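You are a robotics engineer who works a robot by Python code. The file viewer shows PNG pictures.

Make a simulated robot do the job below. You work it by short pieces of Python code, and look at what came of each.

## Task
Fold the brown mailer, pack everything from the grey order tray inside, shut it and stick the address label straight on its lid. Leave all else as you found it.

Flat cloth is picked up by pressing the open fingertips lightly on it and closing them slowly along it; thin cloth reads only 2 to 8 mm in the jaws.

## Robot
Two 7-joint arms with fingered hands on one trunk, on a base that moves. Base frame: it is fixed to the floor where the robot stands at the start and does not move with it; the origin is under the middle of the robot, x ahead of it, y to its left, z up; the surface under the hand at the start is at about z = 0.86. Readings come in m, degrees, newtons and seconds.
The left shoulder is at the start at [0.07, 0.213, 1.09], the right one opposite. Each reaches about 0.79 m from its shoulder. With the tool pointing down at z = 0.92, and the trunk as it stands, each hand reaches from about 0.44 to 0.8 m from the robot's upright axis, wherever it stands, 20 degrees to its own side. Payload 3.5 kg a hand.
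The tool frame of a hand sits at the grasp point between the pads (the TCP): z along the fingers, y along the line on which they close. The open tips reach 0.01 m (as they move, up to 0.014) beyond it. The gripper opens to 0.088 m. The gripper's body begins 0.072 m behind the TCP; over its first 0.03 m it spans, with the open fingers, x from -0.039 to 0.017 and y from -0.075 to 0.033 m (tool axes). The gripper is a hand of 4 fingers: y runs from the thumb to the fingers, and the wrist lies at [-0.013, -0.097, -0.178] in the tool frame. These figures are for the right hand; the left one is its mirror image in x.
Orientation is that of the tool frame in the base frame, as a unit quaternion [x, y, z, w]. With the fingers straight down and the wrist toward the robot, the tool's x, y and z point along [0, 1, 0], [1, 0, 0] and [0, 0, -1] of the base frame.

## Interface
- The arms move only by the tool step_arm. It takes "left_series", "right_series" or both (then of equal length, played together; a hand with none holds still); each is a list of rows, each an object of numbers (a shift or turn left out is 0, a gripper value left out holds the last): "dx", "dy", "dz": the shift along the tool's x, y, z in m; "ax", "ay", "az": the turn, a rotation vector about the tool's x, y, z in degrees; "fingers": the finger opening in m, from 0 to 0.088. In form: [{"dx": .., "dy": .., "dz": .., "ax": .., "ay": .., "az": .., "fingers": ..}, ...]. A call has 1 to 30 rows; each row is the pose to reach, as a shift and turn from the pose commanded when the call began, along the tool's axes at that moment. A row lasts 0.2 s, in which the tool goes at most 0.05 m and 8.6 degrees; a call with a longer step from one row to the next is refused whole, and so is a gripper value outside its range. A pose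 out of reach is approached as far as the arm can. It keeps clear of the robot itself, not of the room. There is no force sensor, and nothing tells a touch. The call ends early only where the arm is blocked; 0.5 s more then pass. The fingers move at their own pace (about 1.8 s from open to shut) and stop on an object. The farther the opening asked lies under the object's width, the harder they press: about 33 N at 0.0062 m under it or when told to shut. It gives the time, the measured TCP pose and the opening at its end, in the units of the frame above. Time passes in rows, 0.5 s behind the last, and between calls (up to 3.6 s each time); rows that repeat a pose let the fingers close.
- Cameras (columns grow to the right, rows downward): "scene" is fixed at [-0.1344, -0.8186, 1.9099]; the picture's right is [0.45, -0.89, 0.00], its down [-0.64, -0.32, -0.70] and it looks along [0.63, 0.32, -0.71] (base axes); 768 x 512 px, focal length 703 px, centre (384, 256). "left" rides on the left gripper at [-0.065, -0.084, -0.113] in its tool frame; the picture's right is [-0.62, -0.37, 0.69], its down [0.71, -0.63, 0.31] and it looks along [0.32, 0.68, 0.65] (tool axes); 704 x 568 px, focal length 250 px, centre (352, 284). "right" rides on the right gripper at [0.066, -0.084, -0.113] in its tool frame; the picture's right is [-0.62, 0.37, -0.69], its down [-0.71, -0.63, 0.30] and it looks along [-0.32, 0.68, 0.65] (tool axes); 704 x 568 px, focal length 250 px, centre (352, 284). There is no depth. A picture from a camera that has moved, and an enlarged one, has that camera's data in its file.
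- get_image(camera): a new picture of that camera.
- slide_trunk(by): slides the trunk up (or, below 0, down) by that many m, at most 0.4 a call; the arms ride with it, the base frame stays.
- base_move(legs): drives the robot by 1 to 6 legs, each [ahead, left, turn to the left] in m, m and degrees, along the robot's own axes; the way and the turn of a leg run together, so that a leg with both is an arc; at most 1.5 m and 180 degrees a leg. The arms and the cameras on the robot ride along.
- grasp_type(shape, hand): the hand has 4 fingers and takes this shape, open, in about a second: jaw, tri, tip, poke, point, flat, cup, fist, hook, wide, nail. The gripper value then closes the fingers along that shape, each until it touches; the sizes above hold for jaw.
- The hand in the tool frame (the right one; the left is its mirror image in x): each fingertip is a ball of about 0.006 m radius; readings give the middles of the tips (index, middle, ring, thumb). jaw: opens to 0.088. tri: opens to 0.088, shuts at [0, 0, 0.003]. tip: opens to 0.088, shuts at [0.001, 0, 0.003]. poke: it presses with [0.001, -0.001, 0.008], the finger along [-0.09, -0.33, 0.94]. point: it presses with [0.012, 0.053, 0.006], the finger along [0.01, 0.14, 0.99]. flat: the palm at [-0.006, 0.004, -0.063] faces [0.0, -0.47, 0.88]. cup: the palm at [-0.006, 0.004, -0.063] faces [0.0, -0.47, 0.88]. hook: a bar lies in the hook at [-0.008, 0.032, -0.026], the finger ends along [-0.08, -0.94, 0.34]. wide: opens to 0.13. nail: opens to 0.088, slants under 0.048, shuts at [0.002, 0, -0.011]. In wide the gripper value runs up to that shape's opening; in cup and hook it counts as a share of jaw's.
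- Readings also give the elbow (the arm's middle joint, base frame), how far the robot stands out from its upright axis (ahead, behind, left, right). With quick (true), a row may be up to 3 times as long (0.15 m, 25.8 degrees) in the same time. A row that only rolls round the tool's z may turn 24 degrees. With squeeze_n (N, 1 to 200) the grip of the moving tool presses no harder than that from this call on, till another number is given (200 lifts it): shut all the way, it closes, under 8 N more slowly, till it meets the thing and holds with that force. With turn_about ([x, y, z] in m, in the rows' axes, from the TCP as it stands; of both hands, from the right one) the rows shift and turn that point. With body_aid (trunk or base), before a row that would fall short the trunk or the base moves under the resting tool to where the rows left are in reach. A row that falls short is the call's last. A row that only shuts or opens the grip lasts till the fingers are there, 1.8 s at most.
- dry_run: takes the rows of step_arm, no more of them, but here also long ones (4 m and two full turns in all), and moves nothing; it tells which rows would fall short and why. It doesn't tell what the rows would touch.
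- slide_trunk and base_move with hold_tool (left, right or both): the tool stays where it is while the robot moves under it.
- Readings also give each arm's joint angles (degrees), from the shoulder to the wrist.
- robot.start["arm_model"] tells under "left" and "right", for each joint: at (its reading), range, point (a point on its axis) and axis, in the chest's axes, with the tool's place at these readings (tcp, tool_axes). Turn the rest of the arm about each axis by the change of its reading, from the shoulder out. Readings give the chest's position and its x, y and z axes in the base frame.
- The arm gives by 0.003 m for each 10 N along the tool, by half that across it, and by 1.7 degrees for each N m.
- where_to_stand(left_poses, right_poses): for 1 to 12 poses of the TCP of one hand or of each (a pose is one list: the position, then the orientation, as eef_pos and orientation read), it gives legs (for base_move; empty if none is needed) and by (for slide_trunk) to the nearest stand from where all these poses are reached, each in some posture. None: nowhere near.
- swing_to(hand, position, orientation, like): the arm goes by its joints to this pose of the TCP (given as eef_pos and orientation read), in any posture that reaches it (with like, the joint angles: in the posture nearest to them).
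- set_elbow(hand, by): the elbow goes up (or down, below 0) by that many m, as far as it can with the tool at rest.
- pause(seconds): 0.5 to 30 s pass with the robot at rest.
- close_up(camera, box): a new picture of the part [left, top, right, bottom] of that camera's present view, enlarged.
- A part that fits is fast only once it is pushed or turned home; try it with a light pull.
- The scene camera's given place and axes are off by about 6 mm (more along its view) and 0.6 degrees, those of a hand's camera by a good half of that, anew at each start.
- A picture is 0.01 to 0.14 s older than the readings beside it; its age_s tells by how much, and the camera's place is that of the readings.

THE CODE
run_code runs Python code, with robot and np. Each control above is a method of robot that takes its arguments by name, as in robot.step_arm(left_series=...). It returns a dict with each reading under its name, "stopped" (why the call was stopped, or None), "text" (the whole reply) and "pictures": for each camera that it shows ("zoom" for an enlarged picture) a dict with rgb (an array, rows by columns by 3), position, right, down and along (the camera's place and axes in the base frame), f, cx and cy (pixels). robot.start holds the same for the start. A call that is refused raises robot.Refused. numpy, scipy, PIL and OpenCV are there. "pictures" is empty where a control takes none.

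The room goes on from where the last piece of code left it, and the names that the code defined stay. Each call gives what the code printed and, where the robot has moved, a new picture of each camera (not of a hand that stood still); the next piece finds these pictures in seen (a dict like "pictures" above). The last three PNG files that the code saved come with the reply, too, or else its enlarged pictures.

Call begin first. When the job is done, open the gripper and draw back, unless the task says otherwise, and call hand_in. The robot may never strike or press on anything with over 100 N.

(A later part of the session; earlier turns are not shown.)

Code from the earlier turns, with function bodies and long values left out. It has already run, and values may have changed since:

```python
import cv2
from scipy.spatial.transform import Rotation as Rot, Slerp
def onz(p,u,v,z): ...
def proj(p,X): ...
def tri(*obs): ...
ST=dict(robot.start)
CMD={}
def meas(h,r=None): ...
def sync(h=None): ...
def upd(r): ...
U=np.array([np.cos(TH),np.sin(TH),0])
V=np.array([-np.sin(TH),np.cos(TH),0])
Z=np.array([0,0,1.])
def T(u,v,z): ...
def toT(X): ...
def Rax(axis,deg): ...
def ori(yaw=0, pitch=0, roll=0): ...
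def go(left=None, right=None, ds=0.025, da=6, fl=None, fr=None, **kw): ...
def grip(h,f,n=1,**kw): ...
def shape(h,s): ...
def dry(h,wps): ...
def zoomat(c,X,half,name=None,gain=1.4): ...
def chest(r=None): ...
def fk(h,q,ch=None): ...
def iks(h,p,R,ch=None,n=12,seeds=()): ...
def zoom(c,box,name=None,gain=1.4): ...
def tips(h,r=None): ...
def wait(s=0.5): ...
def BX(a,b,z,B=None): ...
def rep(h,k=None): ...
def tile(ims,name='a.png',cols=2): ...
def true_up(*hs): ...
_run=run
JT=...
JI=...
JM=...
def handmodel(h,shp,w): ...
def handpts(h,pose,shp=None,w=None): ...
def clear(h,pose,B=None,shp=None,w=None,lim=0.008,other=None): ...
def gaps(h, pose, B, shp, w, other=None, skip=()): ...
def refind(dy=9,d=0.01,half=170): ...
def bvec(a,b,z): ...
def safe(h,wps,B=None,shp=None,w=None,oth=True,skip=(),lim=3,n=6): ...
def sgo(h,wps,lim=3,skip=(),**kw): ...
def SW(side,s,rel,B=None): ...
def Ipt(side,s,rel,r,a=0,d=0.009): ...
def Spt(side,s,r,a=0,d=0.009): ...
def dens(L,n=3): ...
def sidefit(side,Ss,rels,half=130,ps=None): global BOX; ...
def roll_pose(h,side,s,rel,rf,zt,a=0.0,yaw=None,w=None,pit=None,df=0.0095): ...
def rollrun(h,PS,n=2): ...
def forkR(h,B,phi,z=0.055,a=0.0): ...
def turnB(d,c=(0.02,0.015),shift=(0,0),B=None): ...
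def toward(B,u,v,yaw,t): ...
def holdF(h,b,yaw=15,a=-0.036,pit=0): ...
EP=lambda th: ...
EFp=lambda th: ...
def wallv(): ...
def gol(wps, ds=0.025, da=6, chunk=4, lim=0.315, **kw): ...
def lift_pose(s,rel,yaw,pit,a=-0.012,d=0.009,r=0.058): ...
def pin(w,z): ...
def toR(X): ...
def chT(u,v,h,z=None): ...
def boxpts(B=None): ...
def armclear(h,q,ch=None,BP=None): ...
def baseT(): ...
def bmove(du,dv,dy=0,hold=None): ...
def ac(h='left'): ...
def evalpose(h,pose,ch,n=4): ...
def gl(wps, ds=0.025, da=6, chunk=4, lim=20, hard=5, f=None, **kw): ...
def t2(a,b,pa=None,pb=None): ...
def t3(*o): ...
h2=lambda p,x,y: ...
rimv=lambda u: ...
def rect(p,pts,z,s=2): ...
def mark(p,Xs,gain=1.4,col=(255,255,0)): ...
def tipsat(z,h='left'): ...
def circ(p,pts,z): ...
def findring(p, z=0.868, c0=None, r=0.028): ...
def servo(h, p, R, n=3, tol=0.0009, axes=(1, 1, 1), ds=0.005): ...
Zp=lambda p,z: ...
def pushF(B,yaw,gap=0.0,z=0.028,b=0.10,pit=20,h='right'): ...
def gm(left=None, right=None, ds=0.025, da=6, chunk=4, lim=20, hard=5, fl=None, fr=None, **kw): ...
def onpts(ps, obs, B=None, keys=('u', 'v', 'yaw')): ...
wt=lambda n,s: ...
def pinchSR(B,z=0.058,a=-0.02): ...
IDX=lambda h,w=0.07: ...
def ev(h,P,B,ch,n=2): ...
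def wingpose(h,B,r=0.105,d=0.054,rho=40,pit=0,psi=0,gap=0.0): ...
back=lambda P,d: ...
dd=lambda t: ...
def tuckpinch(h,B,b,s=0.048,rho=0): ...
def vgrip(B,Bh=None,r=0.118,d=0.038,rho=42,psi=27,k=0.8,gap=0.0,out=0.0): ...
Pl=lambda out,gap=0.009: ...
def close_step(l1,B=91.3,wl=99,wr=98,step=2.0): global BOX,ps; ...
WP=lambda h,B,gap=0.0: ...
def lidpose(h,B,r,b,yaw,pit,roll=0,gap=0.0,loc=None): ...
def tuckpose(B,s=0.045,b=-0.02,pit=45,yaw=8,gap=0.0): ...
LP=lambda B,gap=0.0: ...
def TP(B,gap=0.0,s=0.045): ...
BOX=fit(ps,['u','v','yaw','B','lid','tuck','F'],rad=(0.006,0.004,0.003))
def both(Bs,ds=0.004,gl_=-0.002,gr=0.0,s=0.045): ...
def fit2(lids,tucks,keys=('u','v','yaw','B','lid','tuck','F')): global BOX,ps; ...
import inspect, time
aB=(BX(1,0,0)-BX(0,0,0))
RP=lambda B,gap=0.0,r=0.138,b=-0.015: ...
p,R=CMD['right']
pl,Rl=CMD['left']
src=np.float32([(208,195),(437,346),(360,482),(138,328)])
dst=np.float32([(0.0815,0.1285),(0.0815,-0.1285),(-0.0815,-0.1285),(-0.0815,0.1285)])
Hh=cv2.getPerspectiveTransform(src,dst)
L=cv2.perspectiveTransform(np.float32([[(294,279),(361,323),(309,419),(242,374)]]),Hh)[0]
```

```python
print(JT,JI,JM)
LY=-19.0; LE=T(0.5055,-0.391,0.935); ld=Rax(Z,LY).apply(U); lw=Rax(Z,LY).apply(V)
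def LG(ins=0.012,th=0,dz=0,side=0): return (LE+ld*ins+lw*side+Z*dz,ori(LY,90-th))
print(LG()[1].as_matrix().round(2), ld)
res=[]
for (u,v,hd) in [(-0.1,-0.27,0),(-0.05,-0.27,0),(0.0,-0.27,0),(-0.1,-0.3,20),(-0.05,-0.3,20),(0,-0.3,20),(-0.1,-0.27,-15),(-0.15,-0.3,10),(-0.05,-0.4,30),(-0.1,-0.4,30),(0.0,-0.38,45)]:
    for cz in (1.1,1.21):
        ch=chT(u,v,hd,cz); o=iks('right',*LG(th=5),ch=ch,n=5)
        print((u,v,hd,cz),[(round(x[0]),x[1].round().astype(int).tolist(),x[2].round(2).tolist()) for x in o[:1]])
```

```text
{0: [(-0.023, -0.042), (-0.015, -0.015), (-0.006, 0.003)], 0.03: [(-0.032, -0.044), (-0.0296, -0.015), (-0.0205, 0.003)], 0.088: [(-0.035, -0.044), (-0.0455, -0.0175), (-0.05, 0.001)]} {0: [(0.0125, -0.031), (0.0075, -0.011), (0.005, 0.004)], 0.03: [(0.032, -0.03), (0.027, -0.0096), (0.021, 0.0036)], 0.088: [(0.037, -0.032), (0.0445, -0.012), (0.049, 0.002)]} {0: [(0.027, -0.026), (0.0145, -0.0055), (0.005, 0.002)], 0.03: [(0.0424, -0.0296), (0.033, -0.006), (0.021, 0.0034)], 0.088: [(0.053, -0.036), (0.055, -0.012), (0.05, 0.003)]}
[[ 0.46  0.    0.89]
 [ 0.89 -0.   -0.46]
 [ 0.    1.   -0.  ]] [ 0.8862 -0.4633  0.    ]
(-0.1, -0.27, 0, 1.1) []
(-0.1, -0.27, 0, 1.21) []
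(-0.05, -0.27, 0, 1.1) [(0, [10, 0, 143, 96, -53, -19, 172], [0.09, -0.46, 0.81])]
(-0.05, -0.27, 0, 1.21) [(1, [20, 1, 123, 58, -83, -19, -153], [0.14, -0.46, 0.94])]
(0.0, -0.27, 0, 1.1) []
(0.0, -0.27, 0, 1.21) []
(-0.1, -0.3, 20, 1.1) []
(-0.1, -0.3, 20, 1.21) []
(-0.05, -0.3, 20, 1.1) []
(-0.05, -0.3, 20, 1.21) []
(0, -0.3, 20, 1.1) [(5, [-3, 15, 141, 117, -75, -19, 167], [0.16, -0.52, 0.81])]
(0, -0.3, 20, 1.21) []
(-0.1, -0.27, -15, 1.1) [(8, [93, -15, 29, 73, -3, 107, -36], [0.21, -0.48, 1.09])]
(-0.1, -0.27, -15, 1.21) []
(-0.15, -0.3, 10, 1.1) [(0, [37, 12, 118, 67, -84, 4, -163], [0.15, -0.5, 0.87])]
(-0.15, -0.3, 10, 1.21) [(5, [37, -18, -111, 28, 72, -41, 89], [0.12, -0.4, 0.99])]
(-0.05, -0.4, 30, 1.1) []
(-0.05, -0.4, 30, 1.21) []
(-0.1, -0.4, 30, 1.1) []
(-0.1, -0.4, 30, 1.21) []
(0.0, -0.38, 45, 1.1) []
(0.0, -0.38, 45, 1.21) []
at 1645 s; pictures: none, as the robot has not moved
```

```python
def LG(ins=0.012,th=0,dz=0,side=0,up=False,yaw=0,roll=0):
    R=ori(LY+yaw,90-th)
    if up: R=R*Rax([0,0,1],180)
    if roll: R=R*Rax([0,0,1],roll)
    return (LE+ld*ins+lw*side+Z*dz,R)
for up in (False,True):
    P=LG(th=5,up=up)
    r=robot.where_to_stand(right_poses=[list(map(float,P[0]))+list(map(float,P[1].as_quat()))]); print(up,r['text'][:300])
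import itertools
t0=time.time()
for up in (False,True):
  out=[]
  for u,v,hd,cz in itertools.product((-0.2,-0.1,0.0),(-0.27,-0.4),(-20,10,40),(0.95,1.1)):
    ch=chT(u,v,hd,cz); o=iks('right',*LG(th=5,up=up),ch=ch,n=3)
    if o: x=o[0]; out.append((round(x[0]),(u,v,hd,cz),x[1].round().astype(int).tolist(),x[2].round(2).tolist()))
  print('up',up,time.time()-t0)
  for o in sorted(out,reverse=True)[:10]: print(o)
```

```text
False legs: [[0.0, 0.075, 0.0], [0.0, 0.0, -30.0]]
by: -0.1
True legs: [[-0.15, 0.0, 0.0]]
by: 0.0
up False 3.095348358154297
(17, (-0.2, -0.4, 10, 1.1), [68, -6, 35, 24, -62, 85, -101], [0.16, -0.5, 0.97])
(15, (-0.2, -0.4, 10, 0.95), [105, 7, 48, 74, 12, 100, -47], [0.19, -0.55, 1.01])
(13, (-0.1, -0.27, -20, 0.95), [112, -10, 46, 85, 5, 99, -41], [0.18, -0.51, 1.04])
(9, (-0.1, -0.27, 10, 0.95), [33, 19, 135, 111, -72, 13, 163], [0.19, -0.51, 0.72])
(9, (-0.2, -0.27, 10, 1.1), [90, 14, 39, 69, 36, 106, -6], [0.2, -0.46, 1.08])
(3, (-0.2, -0.27, -20, 0.95), [85, -20, 51, 31, -41, 62, -89], [0.09, -0.47, 0.91])
(2, (0.0, -0.4, 40, 0.95), [10, 11, 144, 142, -78, -12, 123], [0.27, -0.5, 0.67])
(2, (-0.2, -0.27, 40, 0.95), [147, 62, 5, 114, 40, 113, -14], [0.23, -0.52, 1.05])
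up True 6.203704357147217
(24, (-0.1, -0.27, 10, 1.1), [132, 1, 24, 108, 47, 15, -147], [0.24, -0.41, 1.28])
(20, (-0.1, -0.4, 40, 1.1), [139, -3, 0, 121, 39, 8, -121], [0.24, -0.36, 1.3])
(18, (-0.2, -0.4, 10, 1.1), [61, 0, 129, 61, -30, 87, 38], [0.16, -0.52, 0.97])
(17, (-0.2, -0.4, 40, 1.1), [129, -6, -19, 100, 20, -1, -130], [0.16, -0.34, 1.26])
(14, (0.0, -0.4, 10, 0.95), [153, -9, 53, 107, 67, -15, -142], [0.24, -0.5, 1.2])
(14, (-0.2, -0.4, 40, 0.95), [147, -9, -23, 98, 15, -19, -140], [0.1, -0.37, 1.18])
(12, (-0.2, -0.27, 10, 1.1), [124, -11, 2, 82, 25, -2, -149], [0.15, -0.36, 1.24])
(11, (-0.1, -0.27, 40, 1.1), [150, 36, -1, 133, 58, 30, -142], [0.31, -0.42, 1.29])
(11, (-0.1, -0.27, -20, 1.1), [92, -11, 90, 63, 73, 43, 156], [0.19, -0.51, 1.11])
(10, (-0.1, -0.4, 10, 0.95), [145, -13, 36, 86, 56, -17, -154], [0.17, -0.48, 1.17])
at 1645 s; pictures: scene
```

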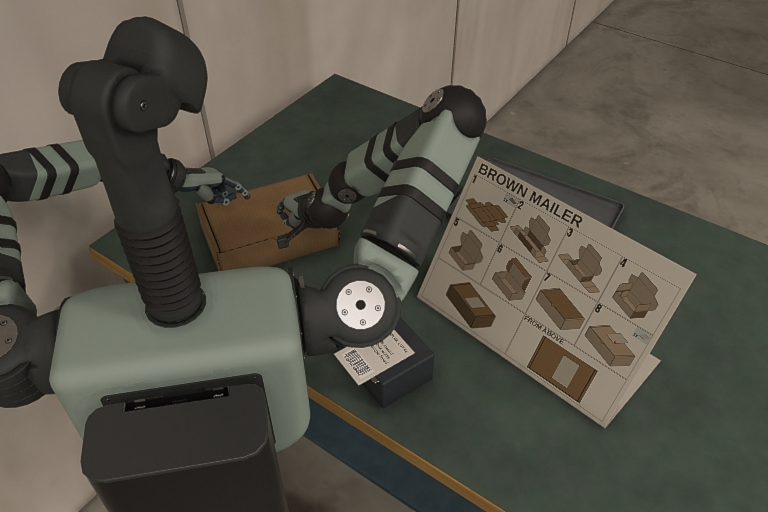

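```python
p,R=CMD['right']; pl,Rl=CMD['left']
print(gm(right=[(p+Z*0.08+aB*0.01,R)],left=[(pl+Z*0.09,Rl)],ds=0.02))
print(ac('left'),ac('right'),toT(np.array(ST['left_elbow'])) if 'left_elbow' in ST else [k for k in ST if 'elbow' in k])
bmove(-0.30,0.0)
print(ac('left'),ac('right')); rep('left'); rep('right')
```

```text
{}
{'CARD': 559, 'DISP': 372, 'BOX': 250, 'WALL': 214} {'CARD': 252, 'DISP': 202, 'BOX': 260, 'WALL': 557} [0.2575 0.075  1.311 ]
base None [-0.068, -0.37, 45.9]
{'CARD': 749, 'DISP': 563, 'BOX': 412, 'WALL': 206} {'CARD': 501, 'DISP': 292, 'BOX': 361, 'WALL': 551}
l cmd [0.3487 0.0321 1.0606] err [0. 0. 0.] idx [0.3964 0.0096 1.0719] mid [0.3383 0.0516 1.1042] thumb [0.3675 0.0184 1.0901] w 0.0805
r cmd [ 0.3978 -0.1158  1.0481] err [0. 0. 0.] idx [ 0.4097 -0.0634  1.0592] mid [ 0.3985 -0.1334  1.0949] thumb [ 0.3922 -0.0913  1.0758] w 0.0002
at 1650 s; pictures: scene, right, left
```

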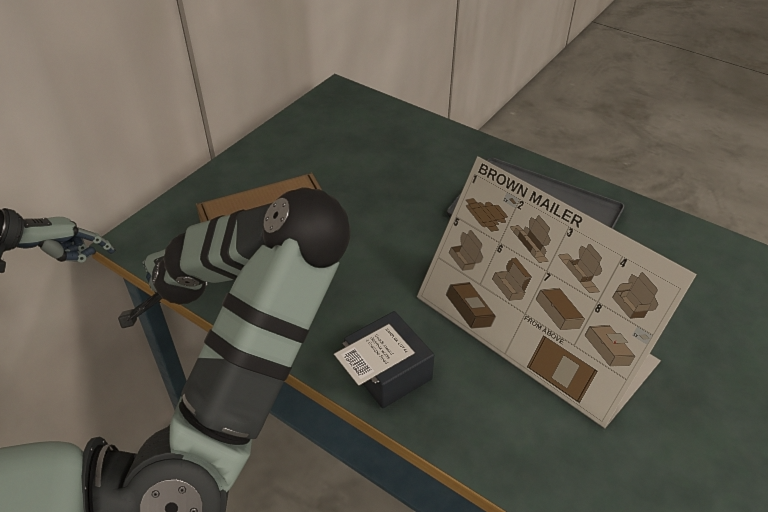

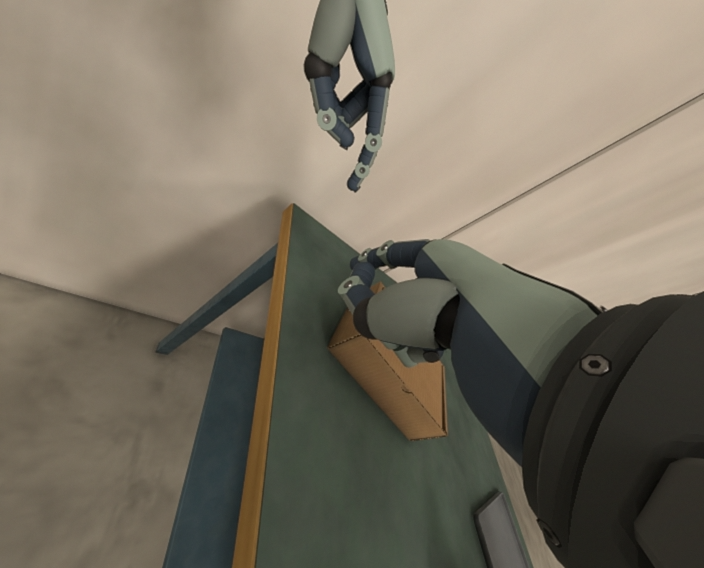

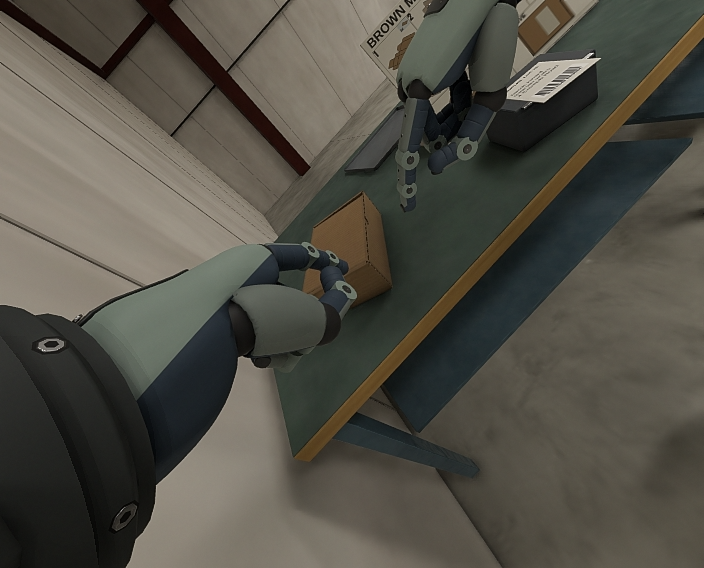

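```python
bmove(0,0,10-baseT()[2])
b=baseT(); bmove(-0.11-b[0],-0.28-b[1])
print(ac('left'),ac('right')); rep('left'); rep('right'); print(ST['right_joint angles'], chest()[0])
z3=zoom('scene',[320,300,450,415],'z2.png',1.2)
for cz in (1.05,1.1,1.15,1.2):
    b=baseT(); ch=chT(*b,cz)
    for P in (LG(ins=-0.06,dz=0.03,up=True),LG(th=0,up=True),LG(ins=-0.03,dz=0.08,up=True)):
        o=iks('right',*P,ch=ch,n=0,seeds=[np.array([132,1,24,108,47,15,-147.])])
        print(cz,[(round(x[0]),x[1].round().astype(int).tolist(),x[2].round(2).tolist()) for x in o[:1]])
```

```text
base None [-0.066, -0.369, 10.1]
base None [-0.109, -0.281, 10.0]
{'CARD': 524, 'DISP': 367, 'BOX': 279, 'WALL': 222} {'CARD': 514, 'DISP': 282, 'BOX': 498, 'WALL': 682}
l cmd [ 0.4619 -0.1982  1.061 ] err [0. 0. 0.] idx [ 0.4875 -0.2443  1.0722] mid [ 0.465  -0.1763  1.1046] thumb [ 0.4693 -0.2203  1.0905] w 0.0805
r cmd [ 0.4156 -0.345   1.0466] err [0. 0. 0.] idx [ 0.4558 -0.3094  1.0574] mid [ 0.4061 -0.3597  1.0934] thumb [ 0.4254 -0.3218  1.0742] w 0.0002
[142.6, 36.9, 29.5, 128.1, 22.5, 23.3, -34.0] [-0.144  -0.2634  1.2135]
1.05 [(22, [144, -1, 38, 120, 62, 9, -137], [0.18, -0.42, 1.28])]
1.05 [(21, [138, -2, 25, 107, 49, 12, -146], [0.21, -0.41, 1.25])]
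1.05 [(20, [150, 2, 35, 113, 58, 3, -148], [0.16, -0.44, 1.29])]
1.1 [(19, [136, -4, 36, 119, 63, 16, -131], [0.21, -0.4, 1.3])]
1.1 [(19, [130, -4, 24, 106, 50, 18, -142], [0.23, -0.4, 1.27])]
1.1 [(23, [143, 0, 34, 115, 58, 10, -142], [0.19, -0.42, 1.32])]
1.15 [(16, [127, -7, 33, 116, 64, 21, -127], [0.23, -0.38, 1.31])]
1.15 [(18, [121, -5, 22, 102, 50, 23, -140], [0.25, -0.39, 1.28])]
1.15 [(21, [135, -2, 32, 114, 58, 16, -137], [0.21, -0.41, 1.34])]
1.2 [(14, [118, -9, 31, 112, 65, 26, -124], [0.25, -0.37, 1.31])]
1.2 [(17, [112, -6, 20, 97, 50, 26, -138], [0.27, -0.38, 1.29])]
1.2 [(18, [127, -5, 30, 112, 59, 22, -134], [0.24, -0.39, 1.36])]
at 1654 s; pictures: scene, right, left, z2.png
```

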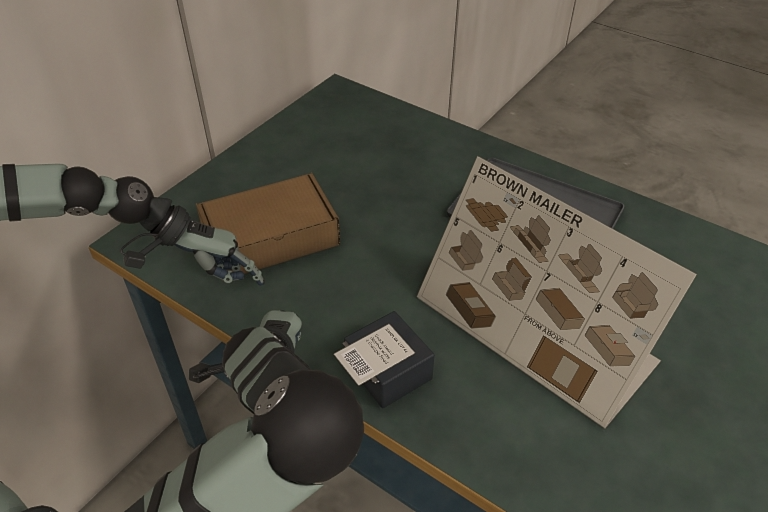

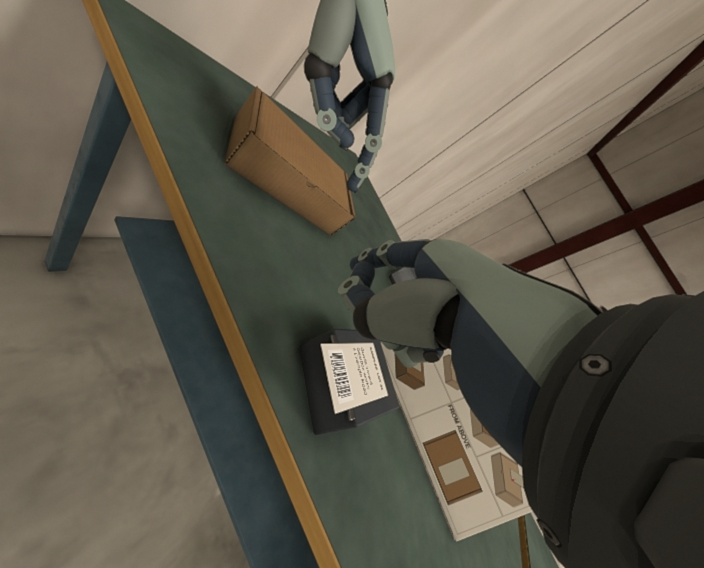

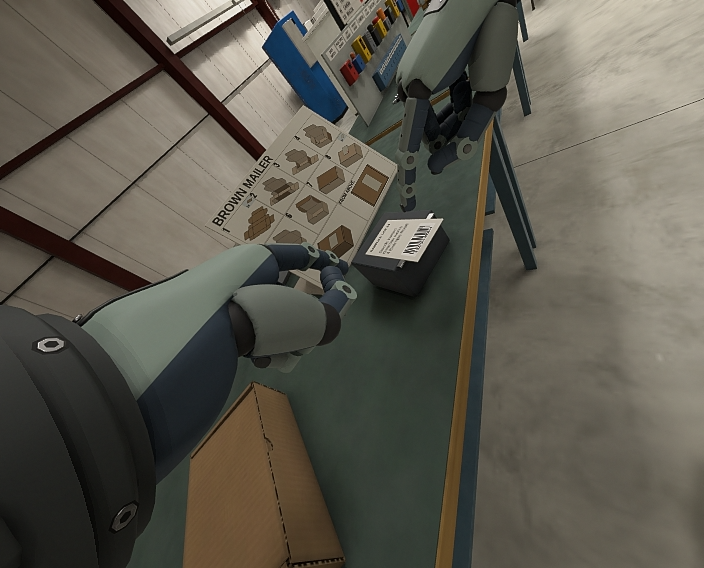

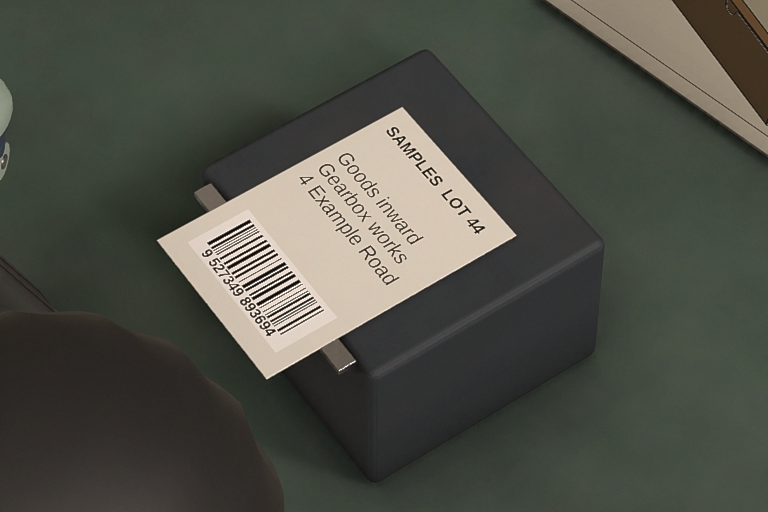

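```python
LC=T(0.56,-0.41,0.935)
zl=zoomat('left',LC,65); zr=zoomat('right',LC,65)
def quad(p,thr=None,show=None):
    g=cv2.GaussianBlur(p['rgb'].astype(np.float32).mean(2),(0,0),1.0)
    u,v=proj(p,LC) if show is None else proj(p,show)
    thr=thr or 0.62*np.percentile(g[int(v)-25:int(v)+25,int(u)-25:int(u)+25],85)
    m=(g>thr).astype(np.uint8); m=cv2.morphologyEx(m,cv2.MORPH_OPEN,np.ones((3,3),np.uint8))
    cs,_=cv2.findContours(m,cv2.RETR_EXTERNAL,cv2.CHAIN_APPROX_NONE)
    c=[c for c in cs if cv2.pointPolygonTest(c,(float(u),float(v)),False)>=0][0]
    for e in np.arange(3,40):
        ap=cv2.approxPolyDP(c,float(e),True)
        if len(ap)<=4: break
    return ap[:,0].astype(float)
ims=[]
for p in (z3,zl,zr):
    try:
        q=quad(p); print(q.tolist(),[toT(onz(p,x,y,0.935))[:2].round(4).tolist() for x,y in q])
    except Exception as e: print(e); q=[]
    im=np.ascontiguousarray(np.clip(p['rgb']*1.3,0,255).astype(np.uint8))
    for x,y in q: cv2.circle(im,(int(x),int(y)),5,(255,0,0),1)
    ims.append(im)
tile(ims[1:],'a.png')
```

```text
[[403.0, 108.0], [158.0, 239.0], [266.0, 378.0], [514.0, 236.0]] [[0.6264, -0.3946], [0.5199, -0.3552], [0.4937, -0.4263], [0.6001, -0.4649]]
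[[587.0, 176.0], [287.0, 184.0], [165.0, 369.0], [447.0, 409.0]] [[0.493, -0.4272], [0.5988, -0.4656], [0.6246, -0.3945], [0.5185, -0.3563]]
[[438.0, 136.0], [158.0, 142.0], [234.0, 515.0], [518.0, 417.0]] [[0.6245, -0.3955], [0.5184, -0.3571], [0.4932, -0.4276], [0.5992, -0.466]]
at 1654 s; pictures: a.png
```

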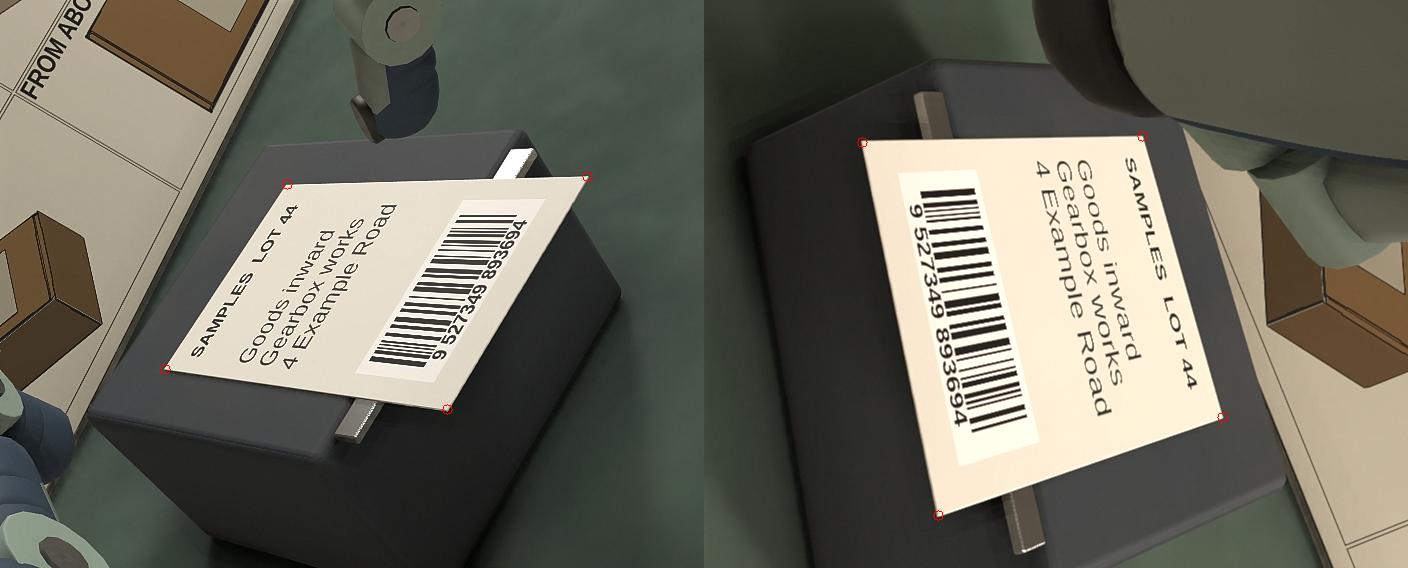

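```python
obs={'FL':[(z3,403,108),(zl,165,369),(zr,438,136)],'NL':[(z3,158,239),(zl,447,409),(zr,158,142)],'NR':[(z3,266,378),(zl,587,176),(zr,234,515)],'FR':[(z3,514,236),(zl,287,184),(zr,518,417)]}
LCN={}
for k,o in obs.items():
    X,e=tri(*o); LCN[k]=X; print(k,toT(X).round(4),e)
d=(LCN['FL']+LCN['FR']-LCN['NL']-LCN['NR'])/2; w=(LCN['FL']-LCN['FR']+LCN['NL']-LCN['NR'])/2
print(np.linalg.norm(d),np.linalg.norm(w),np.degrees(np.arctan2(d@V,d@U)),np.degrees(np.arctan2(w@V,w@U)))
LY=-19.9; ld=Rax(Z,LY).apply(U); lw=Rax(Z,LY).apply(V); LE=(LCN['NL']+LCN['NR'])/2
print(toT(LE))
for nm,o in {'bar front L':[(z3,195,191),(zl,357,436),(zr,210,93)],'bar front R':[(z3,341,370),(zl,537,151),(zr,319,548)],'disp front L':[(z3,206,172),(zl,330,458),(zr,232,60)],'disp foot L':[(zl,215,540),(zr,45,145)]}.items():
    X,e=tri(*o); print(nm,'along',round((X-LE)@ld,4),'side',round((X-LE)@lw,4),'z',X[2].round(4),e)
```

```text
FL [ 0.6257 -0.3952  0.9346] [0.0009, 0.0005, 0.0005]
NL [ 0.5187 -0.3564  0.9354] [0.0011, 0.0004, 0.0009]
NR [ 0.4929 -0.4269  0.9356] [0.0005, 0.0003, 0.0004]
FR [ 0.599  -0.4656  0.9354] [0.0008, 0.0004, 0.0004]
0.11336777898060081 0.07519048522283206 -19.969654154928854 69.57421723219322
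[ 0.5058 -0.3917  0.9355]
bar front L along 0.0237 side 0.0493 z 0.9339 [0.0017, 0.0006, 0.0014]
bar front R along 0.0245 side -0.0493 z 0.9335 [0.0011, 0.0015, 0.0004]
disp front L along 0.0323 side 0.0563 z 0.9329 [0.0016, 0.0025, 0.0011]
disp foot L along 0.0612 side 0.068 z 0.8812 [0.0337, 0.0337]
at 1654 s; pictures: none, as the robot has not moved
```

```python
pl,Rl=CMD['left']
print(gm(left=[(pl+V*0.07,Rl)],ds=0.03))
shape('right','jaw')
q0=np.array(ST['right_joint angles'])
Pa=LG(ins=-0.05,dz=0.09,up=True)
o=iks('right',*Pa,n=0,seeds=[np.array([127,-5,30,112,59,22,-134.])]); q1=o[0][1]; print(q0,q1.round())
path=[]
for t in np.linspace(0,1,9):
    f=fk('right',q0+(q1-q0)*t); print(toT(f[0]).round(3), gaps('right',(f[0],f[1] if isinstance(f[1],Rot) else Rot.from_matrix(f[1])),BOX,'jaw',0.088,other=handpts('left',meas('left'))))
```

```text
{}
[142.6  36.9  29.5 128.1  22.5  23.3 -34. ] [ 127.   -7.   33.  114.   64.   20. -128.]
[ 0.413 -0.345  1.047] (30, '')
[ 0.417 -0.362  1.027] (30, '')
[ 0.423 -0.378  1.014] (30, '')
[ 0.429 -0.392  1.007] (30, '')
[ 0.436 -0.401  1.006] (30, '')
[ 0.444 -0.404  1.009] (30, '')
[ 0.451 -0.4    1.014] (30, '')
[ 0.456 -0.391  1.02 ] (30, '')
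[ 0.459 -0.375  1.025] (30, '')
at 1656 s; pictures: scene, right, left
```

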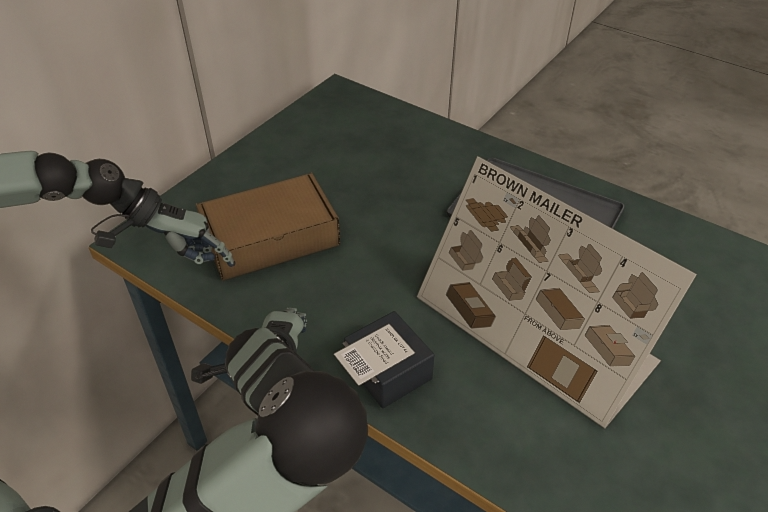

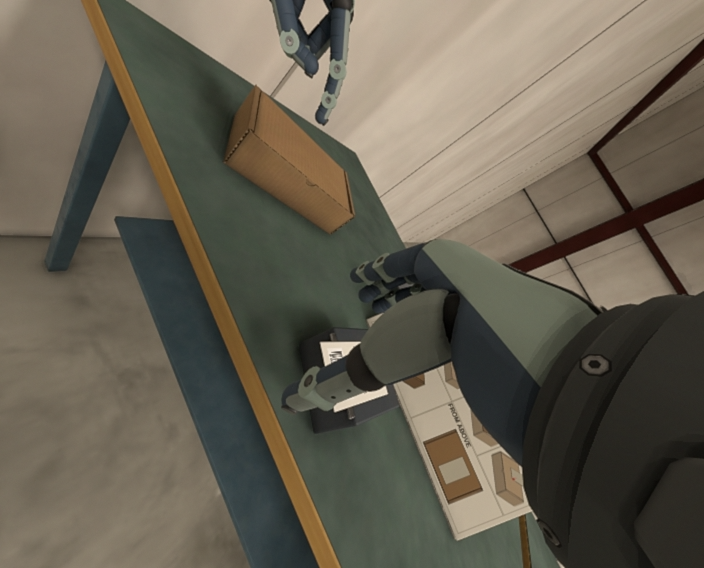

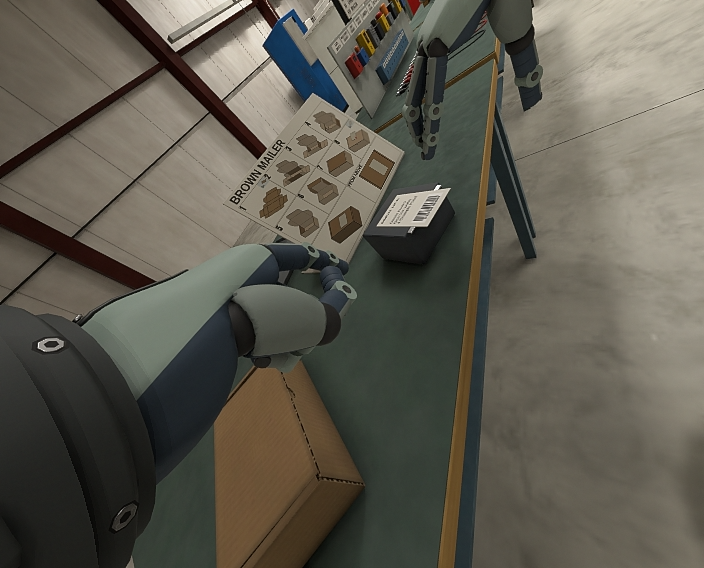

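```python
BOX.update(B=90,lid=92,tuck=88,F=90)
def PLc(th=15,h=0.03,a=-0.047,b=-0.015,yaw=0): return (BX(a,b,0.076+h),ori(BOX['yaw']+yaw,90-th)*Rax([0,0,1],180))
for th,h in ((10,0.02),(15,0.028),(20,0.036)):
    print(th,clear('right',PLc(th,h),BOX,'jaw',0.0,lim=0.015),clear('right',PLc(th,h),BOX,'jaw',0.015,lim=0.015))
out=[]
for u,v,hd in itertools.product((0.1,0.17,0.24,0.3),(-0.38,-0.45,-0.52),(35,45,55,65)):
    ch=chT(u,v,hd,1.2); o=iks('right',*PLc(),ch=ch,n=0,seeds=[np.array([127,-5,30,112,59,22,-134.])])
    if not o: continue
    x=o[0]; c=armclear('right',x[1],ch)
    Pl=lidpose('left',BOX,0.035,-0.015,-73,10,-11)
    ol=iks('left',*Pl,ch=ch,n=0,seeds=[np.array(ST['left_joint angles'])])
    if not ol: continue
    cl=armclear('left',ol[0][1],ch)
    out.append((min(round(x[0]),round(ol[0][0])),(u,v,hd),x[1].round().astype(int).tolist(),min(c.values()),ol[0][1].round().astype(int).tolist(),min(cl.values())))
for o in sorted(out,reverse=True)[:12]: print(o)
```

```text
10 {'ring-F': -5, 'mid-F': -3, 'idx-F': 8, 'midtip-lid': 6, 'ring-lid': -1, 'ringtip-lid': 7, 'mid-lid': -3, 'idxtip-lid': 13, 'idx-lid': 12, 'ring-tuck': 0, 'mid-tuck': -1, 'idx-tuck': 14} {'midtip-F': 15, 'ring-F': -6, 'ringtip-F': 12, 'mid-F': -6, 'idxtip-F': 12, 'idx-F': -1, 'midtip-lid': -3, 'ring-lid': -6, 'ringtip-lid': -2, 'mid-lid': -6, 'idxtip-lid': 4, 'idx-lid': 3, 'midtip-tuck': 13, 'ring-tuck': -5, 'ringtip-tuck': 10, 'mid-tuck': -6, 'idxtip-tuck': 13, 'idx-tuck': 5}
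15 {'ring-F': 5, 'mid-F': 5, 'midtip-lid': 15, 'mid-lid': 8, 'ring-lid': 10, 'ring-tuck': 11, 'mid-tuck': 9} {'midtip-F': 15, 'ring-F': 0, 'ringtip-F': 12, 'mid-F': -1, 'idx-F': 10, 'midtip-lid': 6, 'ring-lid': 4, 'ringtip-lid': 7, 'mid-lid': 2, 'idxtip-lid': 13, 'idx-lid': 13, 'ringtip-tuck': 14, 'ring-tuck': 5, 'mid-tuck': 4}
20 {} {'ring-F': 11, 'mid-F': 9, 'ring-lid': 15, 'mid-lid': 13, 'mid-tuck': 15}
(4, (0.3, -0.45, 55), [134, -9, 15, 118, 12, 22, -168], 163, [90, -1, 51, 36, 5, -45, -71], 111)
(1, (0.3, -0.45, 45), [132, -15, 23, 109, 13, 16, -171], 163, [97, 19, 51, 60, 6, -33, -72], 111)
(1, (0.3, -0.52, 45), [127, -22, 21, 91, 13, 5, -170], 163, [88, 11, 49, 27, 1, -54, -71], 111)
(0, (0.24, -0.45, 45), [131, -21, 4, 103, -6, 13, -172], 163, [89, 3, 49, 29, 4, -46, -67], 111)
at 1656 s; pictures: none, as the robot has not moved
```

```python
out=[]; t0=time.time()
seedsR=[np.array([127,-5,30,112,59,22,-134.]),np.array([60,0,129,61,-30,87,38.]),np.array([100,30,60,100,30,30,-150.]),np.array([140,10,0,110,10,20,-150.])]
for u,v,hd,cz in itertools.product((0.2,0.3,0.4),(-0.38,-0.48,-0.58,-0.68),(45,60,75,90),(1.1,1.25)):
    ch=chT(u,v,hd,cz); o=iks('right',*PLc(18,0.033),ch=ch,n=0,seeds=seedsR)
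    if not o: continue
    for x in o[:1]:
        c=armclear('right',x[1],ch)
        best=(-99,None,None,None)
        for ly in (-73,-40,-10):
            Pl=lidpose('left',BOX,0.035,-0.015,ly,15,-11)
            ol=iks('left',*Pl,ch=ch,n=0,seeds=[np.array(ST['left_joint angles'])])
            if ol:
                cl=armclear('left',ol[0][1],ch); best=max(best,(round(ol[0][0]),ly,ol[0][1].round().astype(int).tolist(),min(cl.values())),key=lambda z:z[0])
        out.append((round(x[0]),(u,v,hd,cz),x[1].round().astype(int).tolist(),min(c,key=c.get),min(c.values()),best))
print(time.time()-t0)
for o in sorted(out,key=lambda o:-o[0])[:12]: print(o)
print()
for o in sorted(out,key=lambda o:-min(o[0],o[5][0]))[:8]: print(o)
```

```text
11.135234832763672
(27, (0.2, -0.68, 75, 1.25), [70, 31, 120, 47, 53, 37, 97], 'BOX', 168, (-99, None, None, None))
(24, (0.4, -0.58, 90, 1.25), [126, 2, 3, 118, 22, 22, -148], 'BOX', 168, (-99, None, None, None))
(23, (0.2, -0.68, 90, 1.25), [98, 0, -58, 74, -37, 9, -137], 'BOX', 168, (-99, None, None, None))
(21, (0.2, -0.58, 45, 1.25), [75, -2, 111, 34, 49, 32, 89], 'BOX', 168, (-99, None, None, None))
(21, (0.2, -0.68, 90, 1.1), [118, -2, -61, 79, -45, -6, -144], 'DISP', 167, (-99, None, None, None))
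(21, (0.3, -0.68, 60, 1.25), [73, -2, 119, 30, 46, 43, 91], 'BOX', 168, (-99, None, None, None))
(21, (0.4, -0.48, 45, 1.25), [33, -1, 116, 100, -41, 94, 11], 'DISP', 31, (60, -73, [94, 37, 46, 74, -5, -28, -81], 100))
(18, (0.2, -0.58, 90, 1.25), [100, -5, -62, 100, -45, 25, -151], 'BOX', 168, (-99, None, None, None))
(17, (0.3, -0.38, 45, 1.25), [24, 14, 130, 117, -61, 96, -21], 'DISP', -6, (44, -73, [91, 21, 52, 74, -1, -15, -74], 100))
(17, (0.3, -0.58, 90, 1.25), [120, -6, -31, 114, -15, 23, -154], 'BOX', 168, (-99, None, None, None))
(17, (0.4, -0.48, 75, 1.25), [123, 4, 27, 127, 42, 31, -147], 'BOX', 168, (23, -40, [85, 0, 63, 66, 10, 0, -68], 90))
(17, (0.4, -0.58, 75, 1.25), [35, 18, 129, 101, -58, 98, 7], 'CARD', 39, (15, -10, [81, -8, 69, 52, 21, 19, -55], 100))

(21, (0.4, -0.48, 45, 1.25), [33, -1, 116, 100, -41, 94, 11], 'DISP', 31, (60, -73, [94, 37, 46, 74, -5, -28, -81], 100))
(17, (0.3, -0.38, 45, 1.25), [24, 14, 130, 117, -61, 96, -21], 'DISP', -6, (44, -73, [91, 21, 52, 74, -1, -15, -74], 100))
(17, (0.4, -0.48, 75, 1.25), [123, 4, 27, 127, 42, 31, -147], 'BOX', 168, (23, -40, [85, 0, 63, 66, 10, 0, -68], 90))
(16, (0.4, -0.58, 60, 1.25), [36, -2, 131, 87, -39, 89, 10], 'DISP', 37, (40, -40, [88, 17, 54, 60, 3, -9, -64], 90))
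(15, (0.4, -0.48, 60, 1.25), [121, -8, 35, 114, 40, 23, -157], 'BOX', 168, (43, -40, [92, 20, 54, 86, 4, 12, -63], 90))
(17, (0.4, -0.58, 75, 1.25), [35, 18, 129, 101, -58, 98, 7], 'CARD', 39, (15, -10, [81, -8, 69, 52, 21, 19, -55], 100))
(14, (0.3, -0.38, 60, 1.25), [19, 35, 130, 130, -70, 99, -12], 'DISP', 31, (25, -40, [85, 2, 65, 78, 15, 22, -58], 90))
(14, (0.4, -0.38, 45, 1.25), [36, 19, 102, 124, -45, 101, 23], 'CARD', 7, (47, -73, [97, 38, 46, 97, -3, -8, -82], 100))
at 1656 s; pictures: none, as the robot has not moved
```

```python
wps=[]
for t in np.linspace(0,1,9)[1:-1]:
    f=fk('right',q0+(q1-q0)*t); wps.append((f[0]+Z*0.01,f[1]))
wps.append(Pa)
print(gm(right=wps,ds=0.025,da=6,chunk=8,fr=0.03)); wait(); rep('right'); print(ST['right_joint angles'],chest()[0])
```

```text
{}
r cmd [ 0.4588 -0.3746  1.0255] err [-1.  -1.4  0.9] idx [ 0.459  -0.3818  1.0054] mid [ 0.4643 -0.3681  1.0055] thumb [ 0.4589 -0.377   1.0488] w 0.0306
[129.6, -12.1, 28.7, 115.5, 58.1, 18.3, -124.3] [-0.1446 -0.2624  1.2141]
at 1665 s; pictures: scene, right
```

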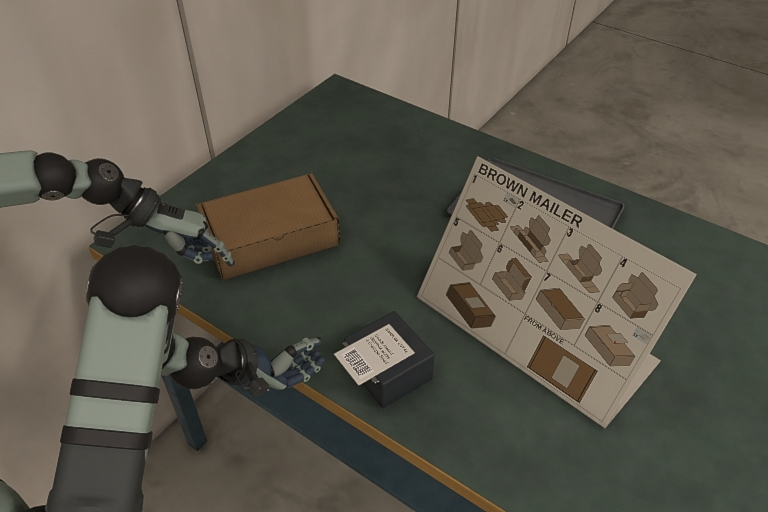

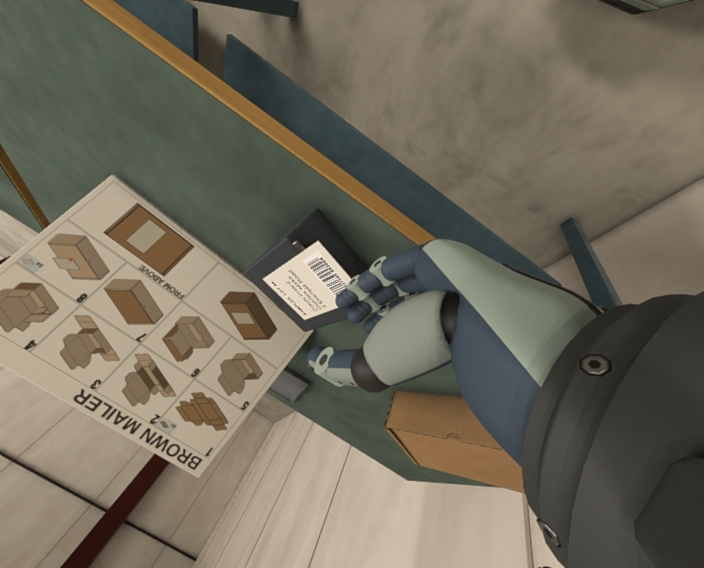

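```python
r=upd(robot.slide_trunk(by=-0.07)); sync(); print(r['stopped'])
P=LG(ins=-0.025,dz=0.0,up=True)
print(safe('right',P,w=0.03))
print(gm(right=P,ds=0.01,chunk=10)); true_up('right'); rep('right'); print(ST['right_joint angles'],chest()[0]); rep('left')
zl=zoomat('left',LE,55); zr=zoomat('right',LE+ld*0.03,130)
tile([mark(zl,list(LCN.values())+list(tips('right').values()) if isinstance(tips('right'),dict) else list(LCN.values())+list(tips('right'))),mark(zr,list(LCN.values()))])
```

```text
None
(15, 'idxtip-DISP')
{}
r cmd [ 0.4823 -0.3831  0.9355] err [0.9 0.6 0.3] idx [ 0.4843 -0.3882  0.9148] mid [ 0.4896 -0.3745  0.9149] thumb [ 0.4845 -0.3835  0.9582] w 0.0306
[124.8, -10.5, 24.9, 109.6, 54.9, 20.6, -129.3] [-0.1453 -0.2614  1.1432]
l cmd [ 0.4616 -0.128   0.9954] err [ 1.6 -0.5 -1.8] idx [ 0.4888 -0.1746  1.0049] mid [ 0.4662 -0.1065  1.0372] thumb [ 0.4705 -0.1506  1.0232] w 0.0805
at 1670 s; pictures: scene, right, left, a.png
```

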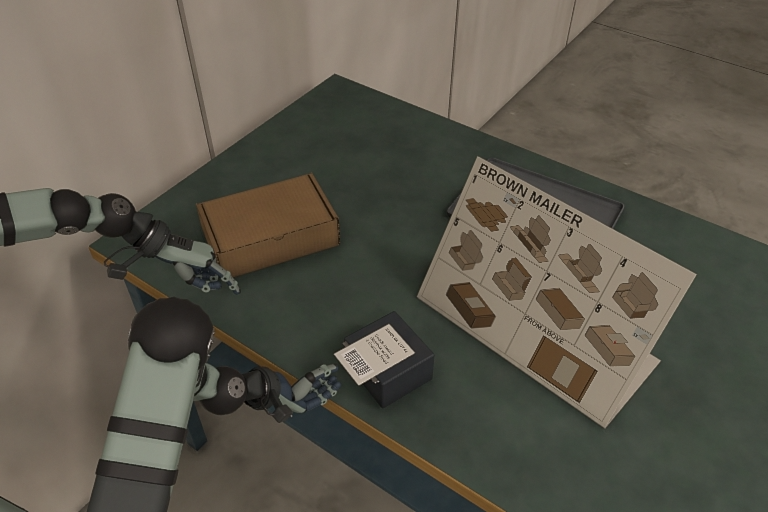

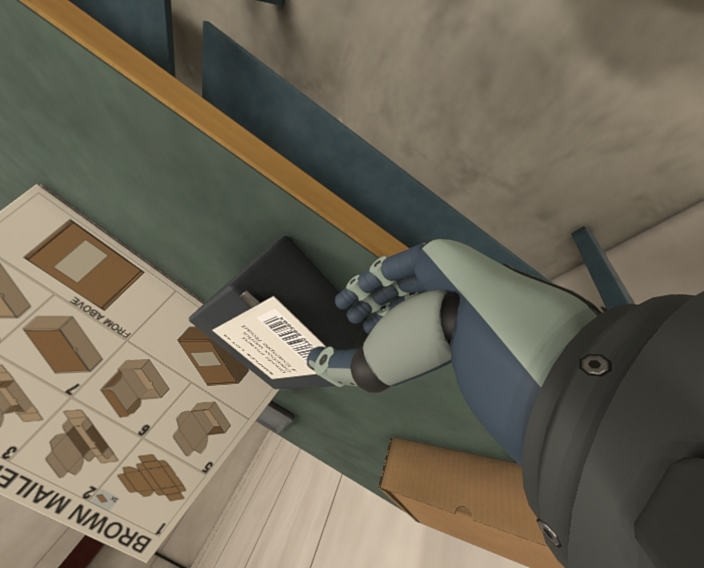

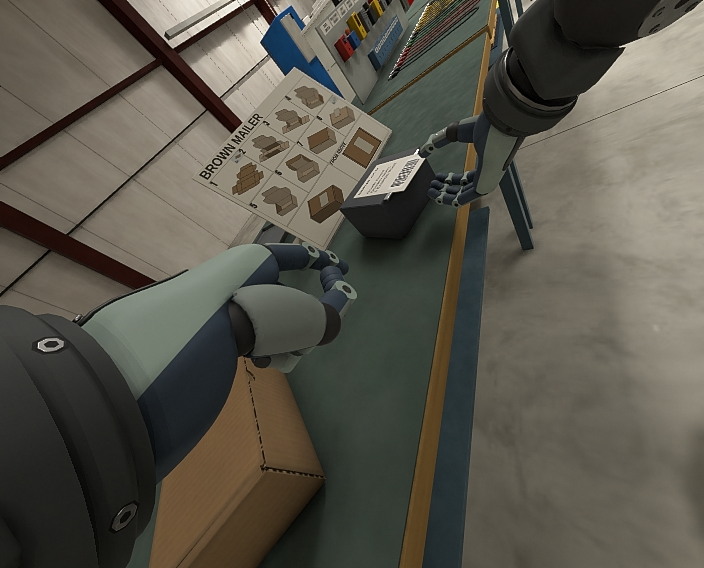

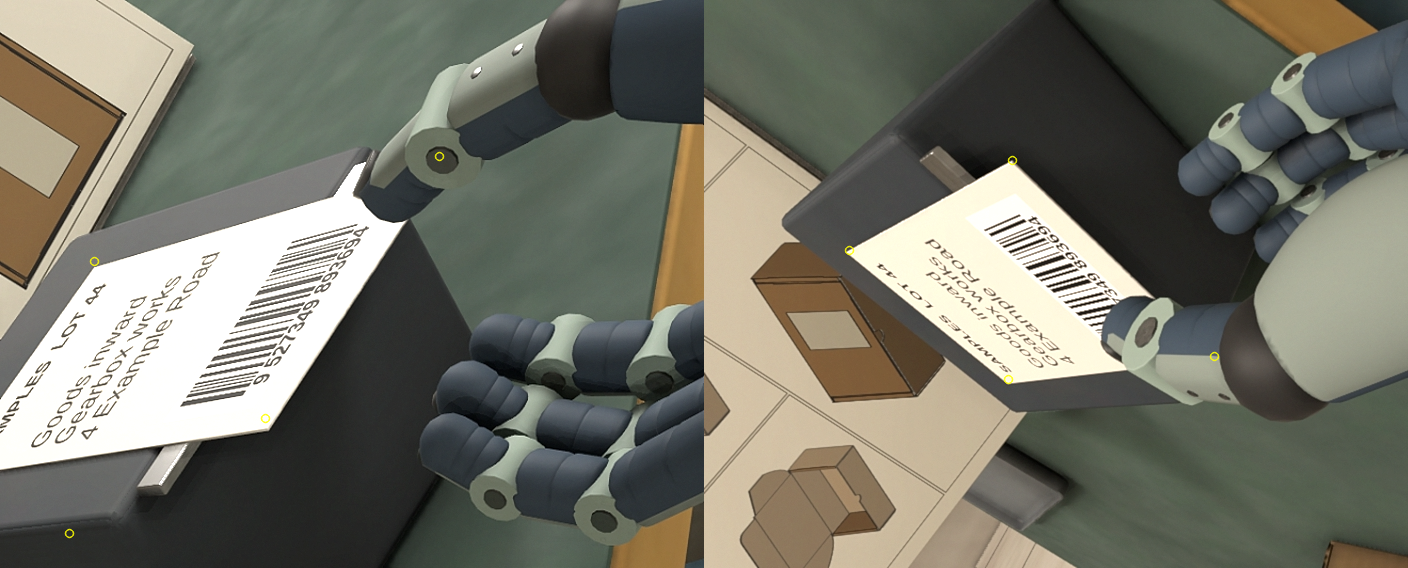

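```python
P=LG(ins=0.009,dz=-0.0012,up=True)
gm(right=P,ds=0.006,chunk=10,fr=0.016); wait(); servo('right',*P); rep('right')
zl=zoomat('left',LE,55); zr=zoomat('right',LE+ld*0.03,130)
tile([mark(zl,list(LCN.values())),mark(zr,list(LCN.values()))])
```

```text
r cmd [ 0.5122 -0.3951  0.9354] err [ 1.7 -1.   0.1] idx [ 0.5148 -0.4014  0.9213] mid [ 0.5194 -0.3891  0.9216] thumb [ 0.5155 -0.3969  0.9505] w 0.0175
at 1676 s; pictures: scene, right, a.png
```

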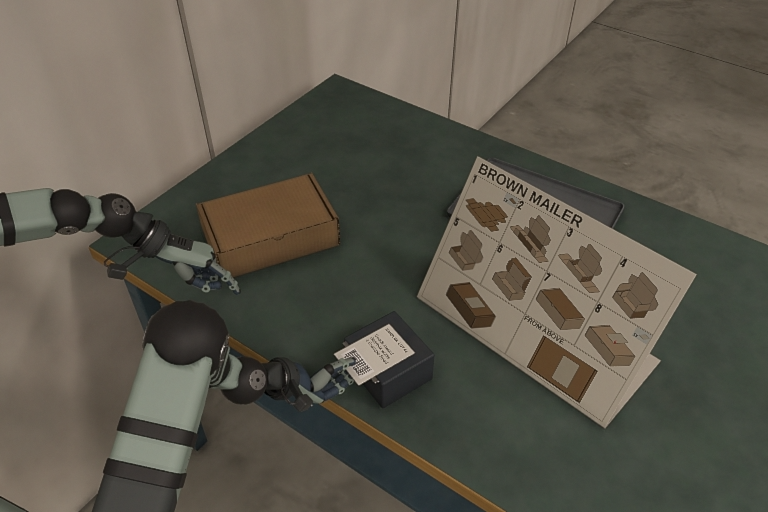

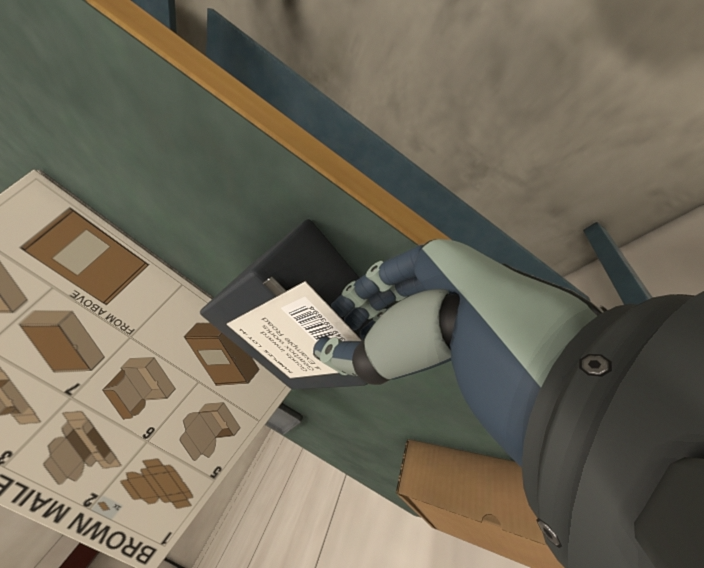

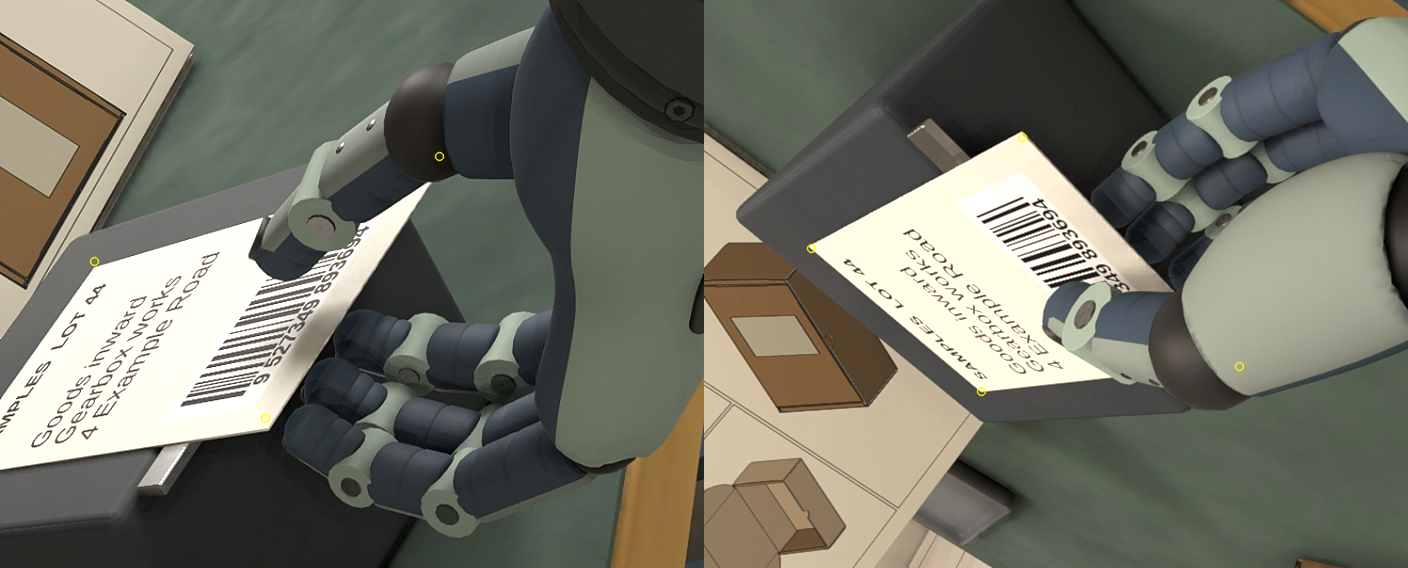

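```python
p,R=CMD['right']; go(right=(p-Z*0.0015,R),ds=0.002); wait(); rep('right')
grip('right',0.006,n=2,squeeze_n=15); wait(); rep('right')
grip('right',0.0,n=3); wait(); rep('right')
zl=zoomat('left',LE,55); zr=zoomat('right',LE+ld*0.03,130)
tile([mark(zl,list(LCN.values())),mark(zr,list(LCN.values()))])
```

```text
r cmd [ 0.5122 -0.3951  0.9339] err [ 2.4 -1.2 -0.7] idx [ 0.5155 -0.4016  0.919 ] mid [ 0.52   -0.3893  0.9193] thumb [ 0.5161 -0.3971  0.9482] w 0.0175
r cmd [ 0.5122 -0.3951  0.9339] err [ 0.6 -0.2  0.3] idx [ 0.5134 -0.4007  0.928 ] mid [ 0.5173 -0.3874  0.927 ] thumb [ 0.514  -0.3949  0.9409] w 0.007
r cmd [ 0.5122 -0.3951  0.9339] err [ 2.7 -0.3 -1.5] idx [ 0.5148 -0.3989  0.9308] mid [ 0.5204 -0.388   0.9316] thumb [ 0.5169 -0.3963  0.9384] w 0.0001
at 1680 s; pictures: scene, right, a.png
```

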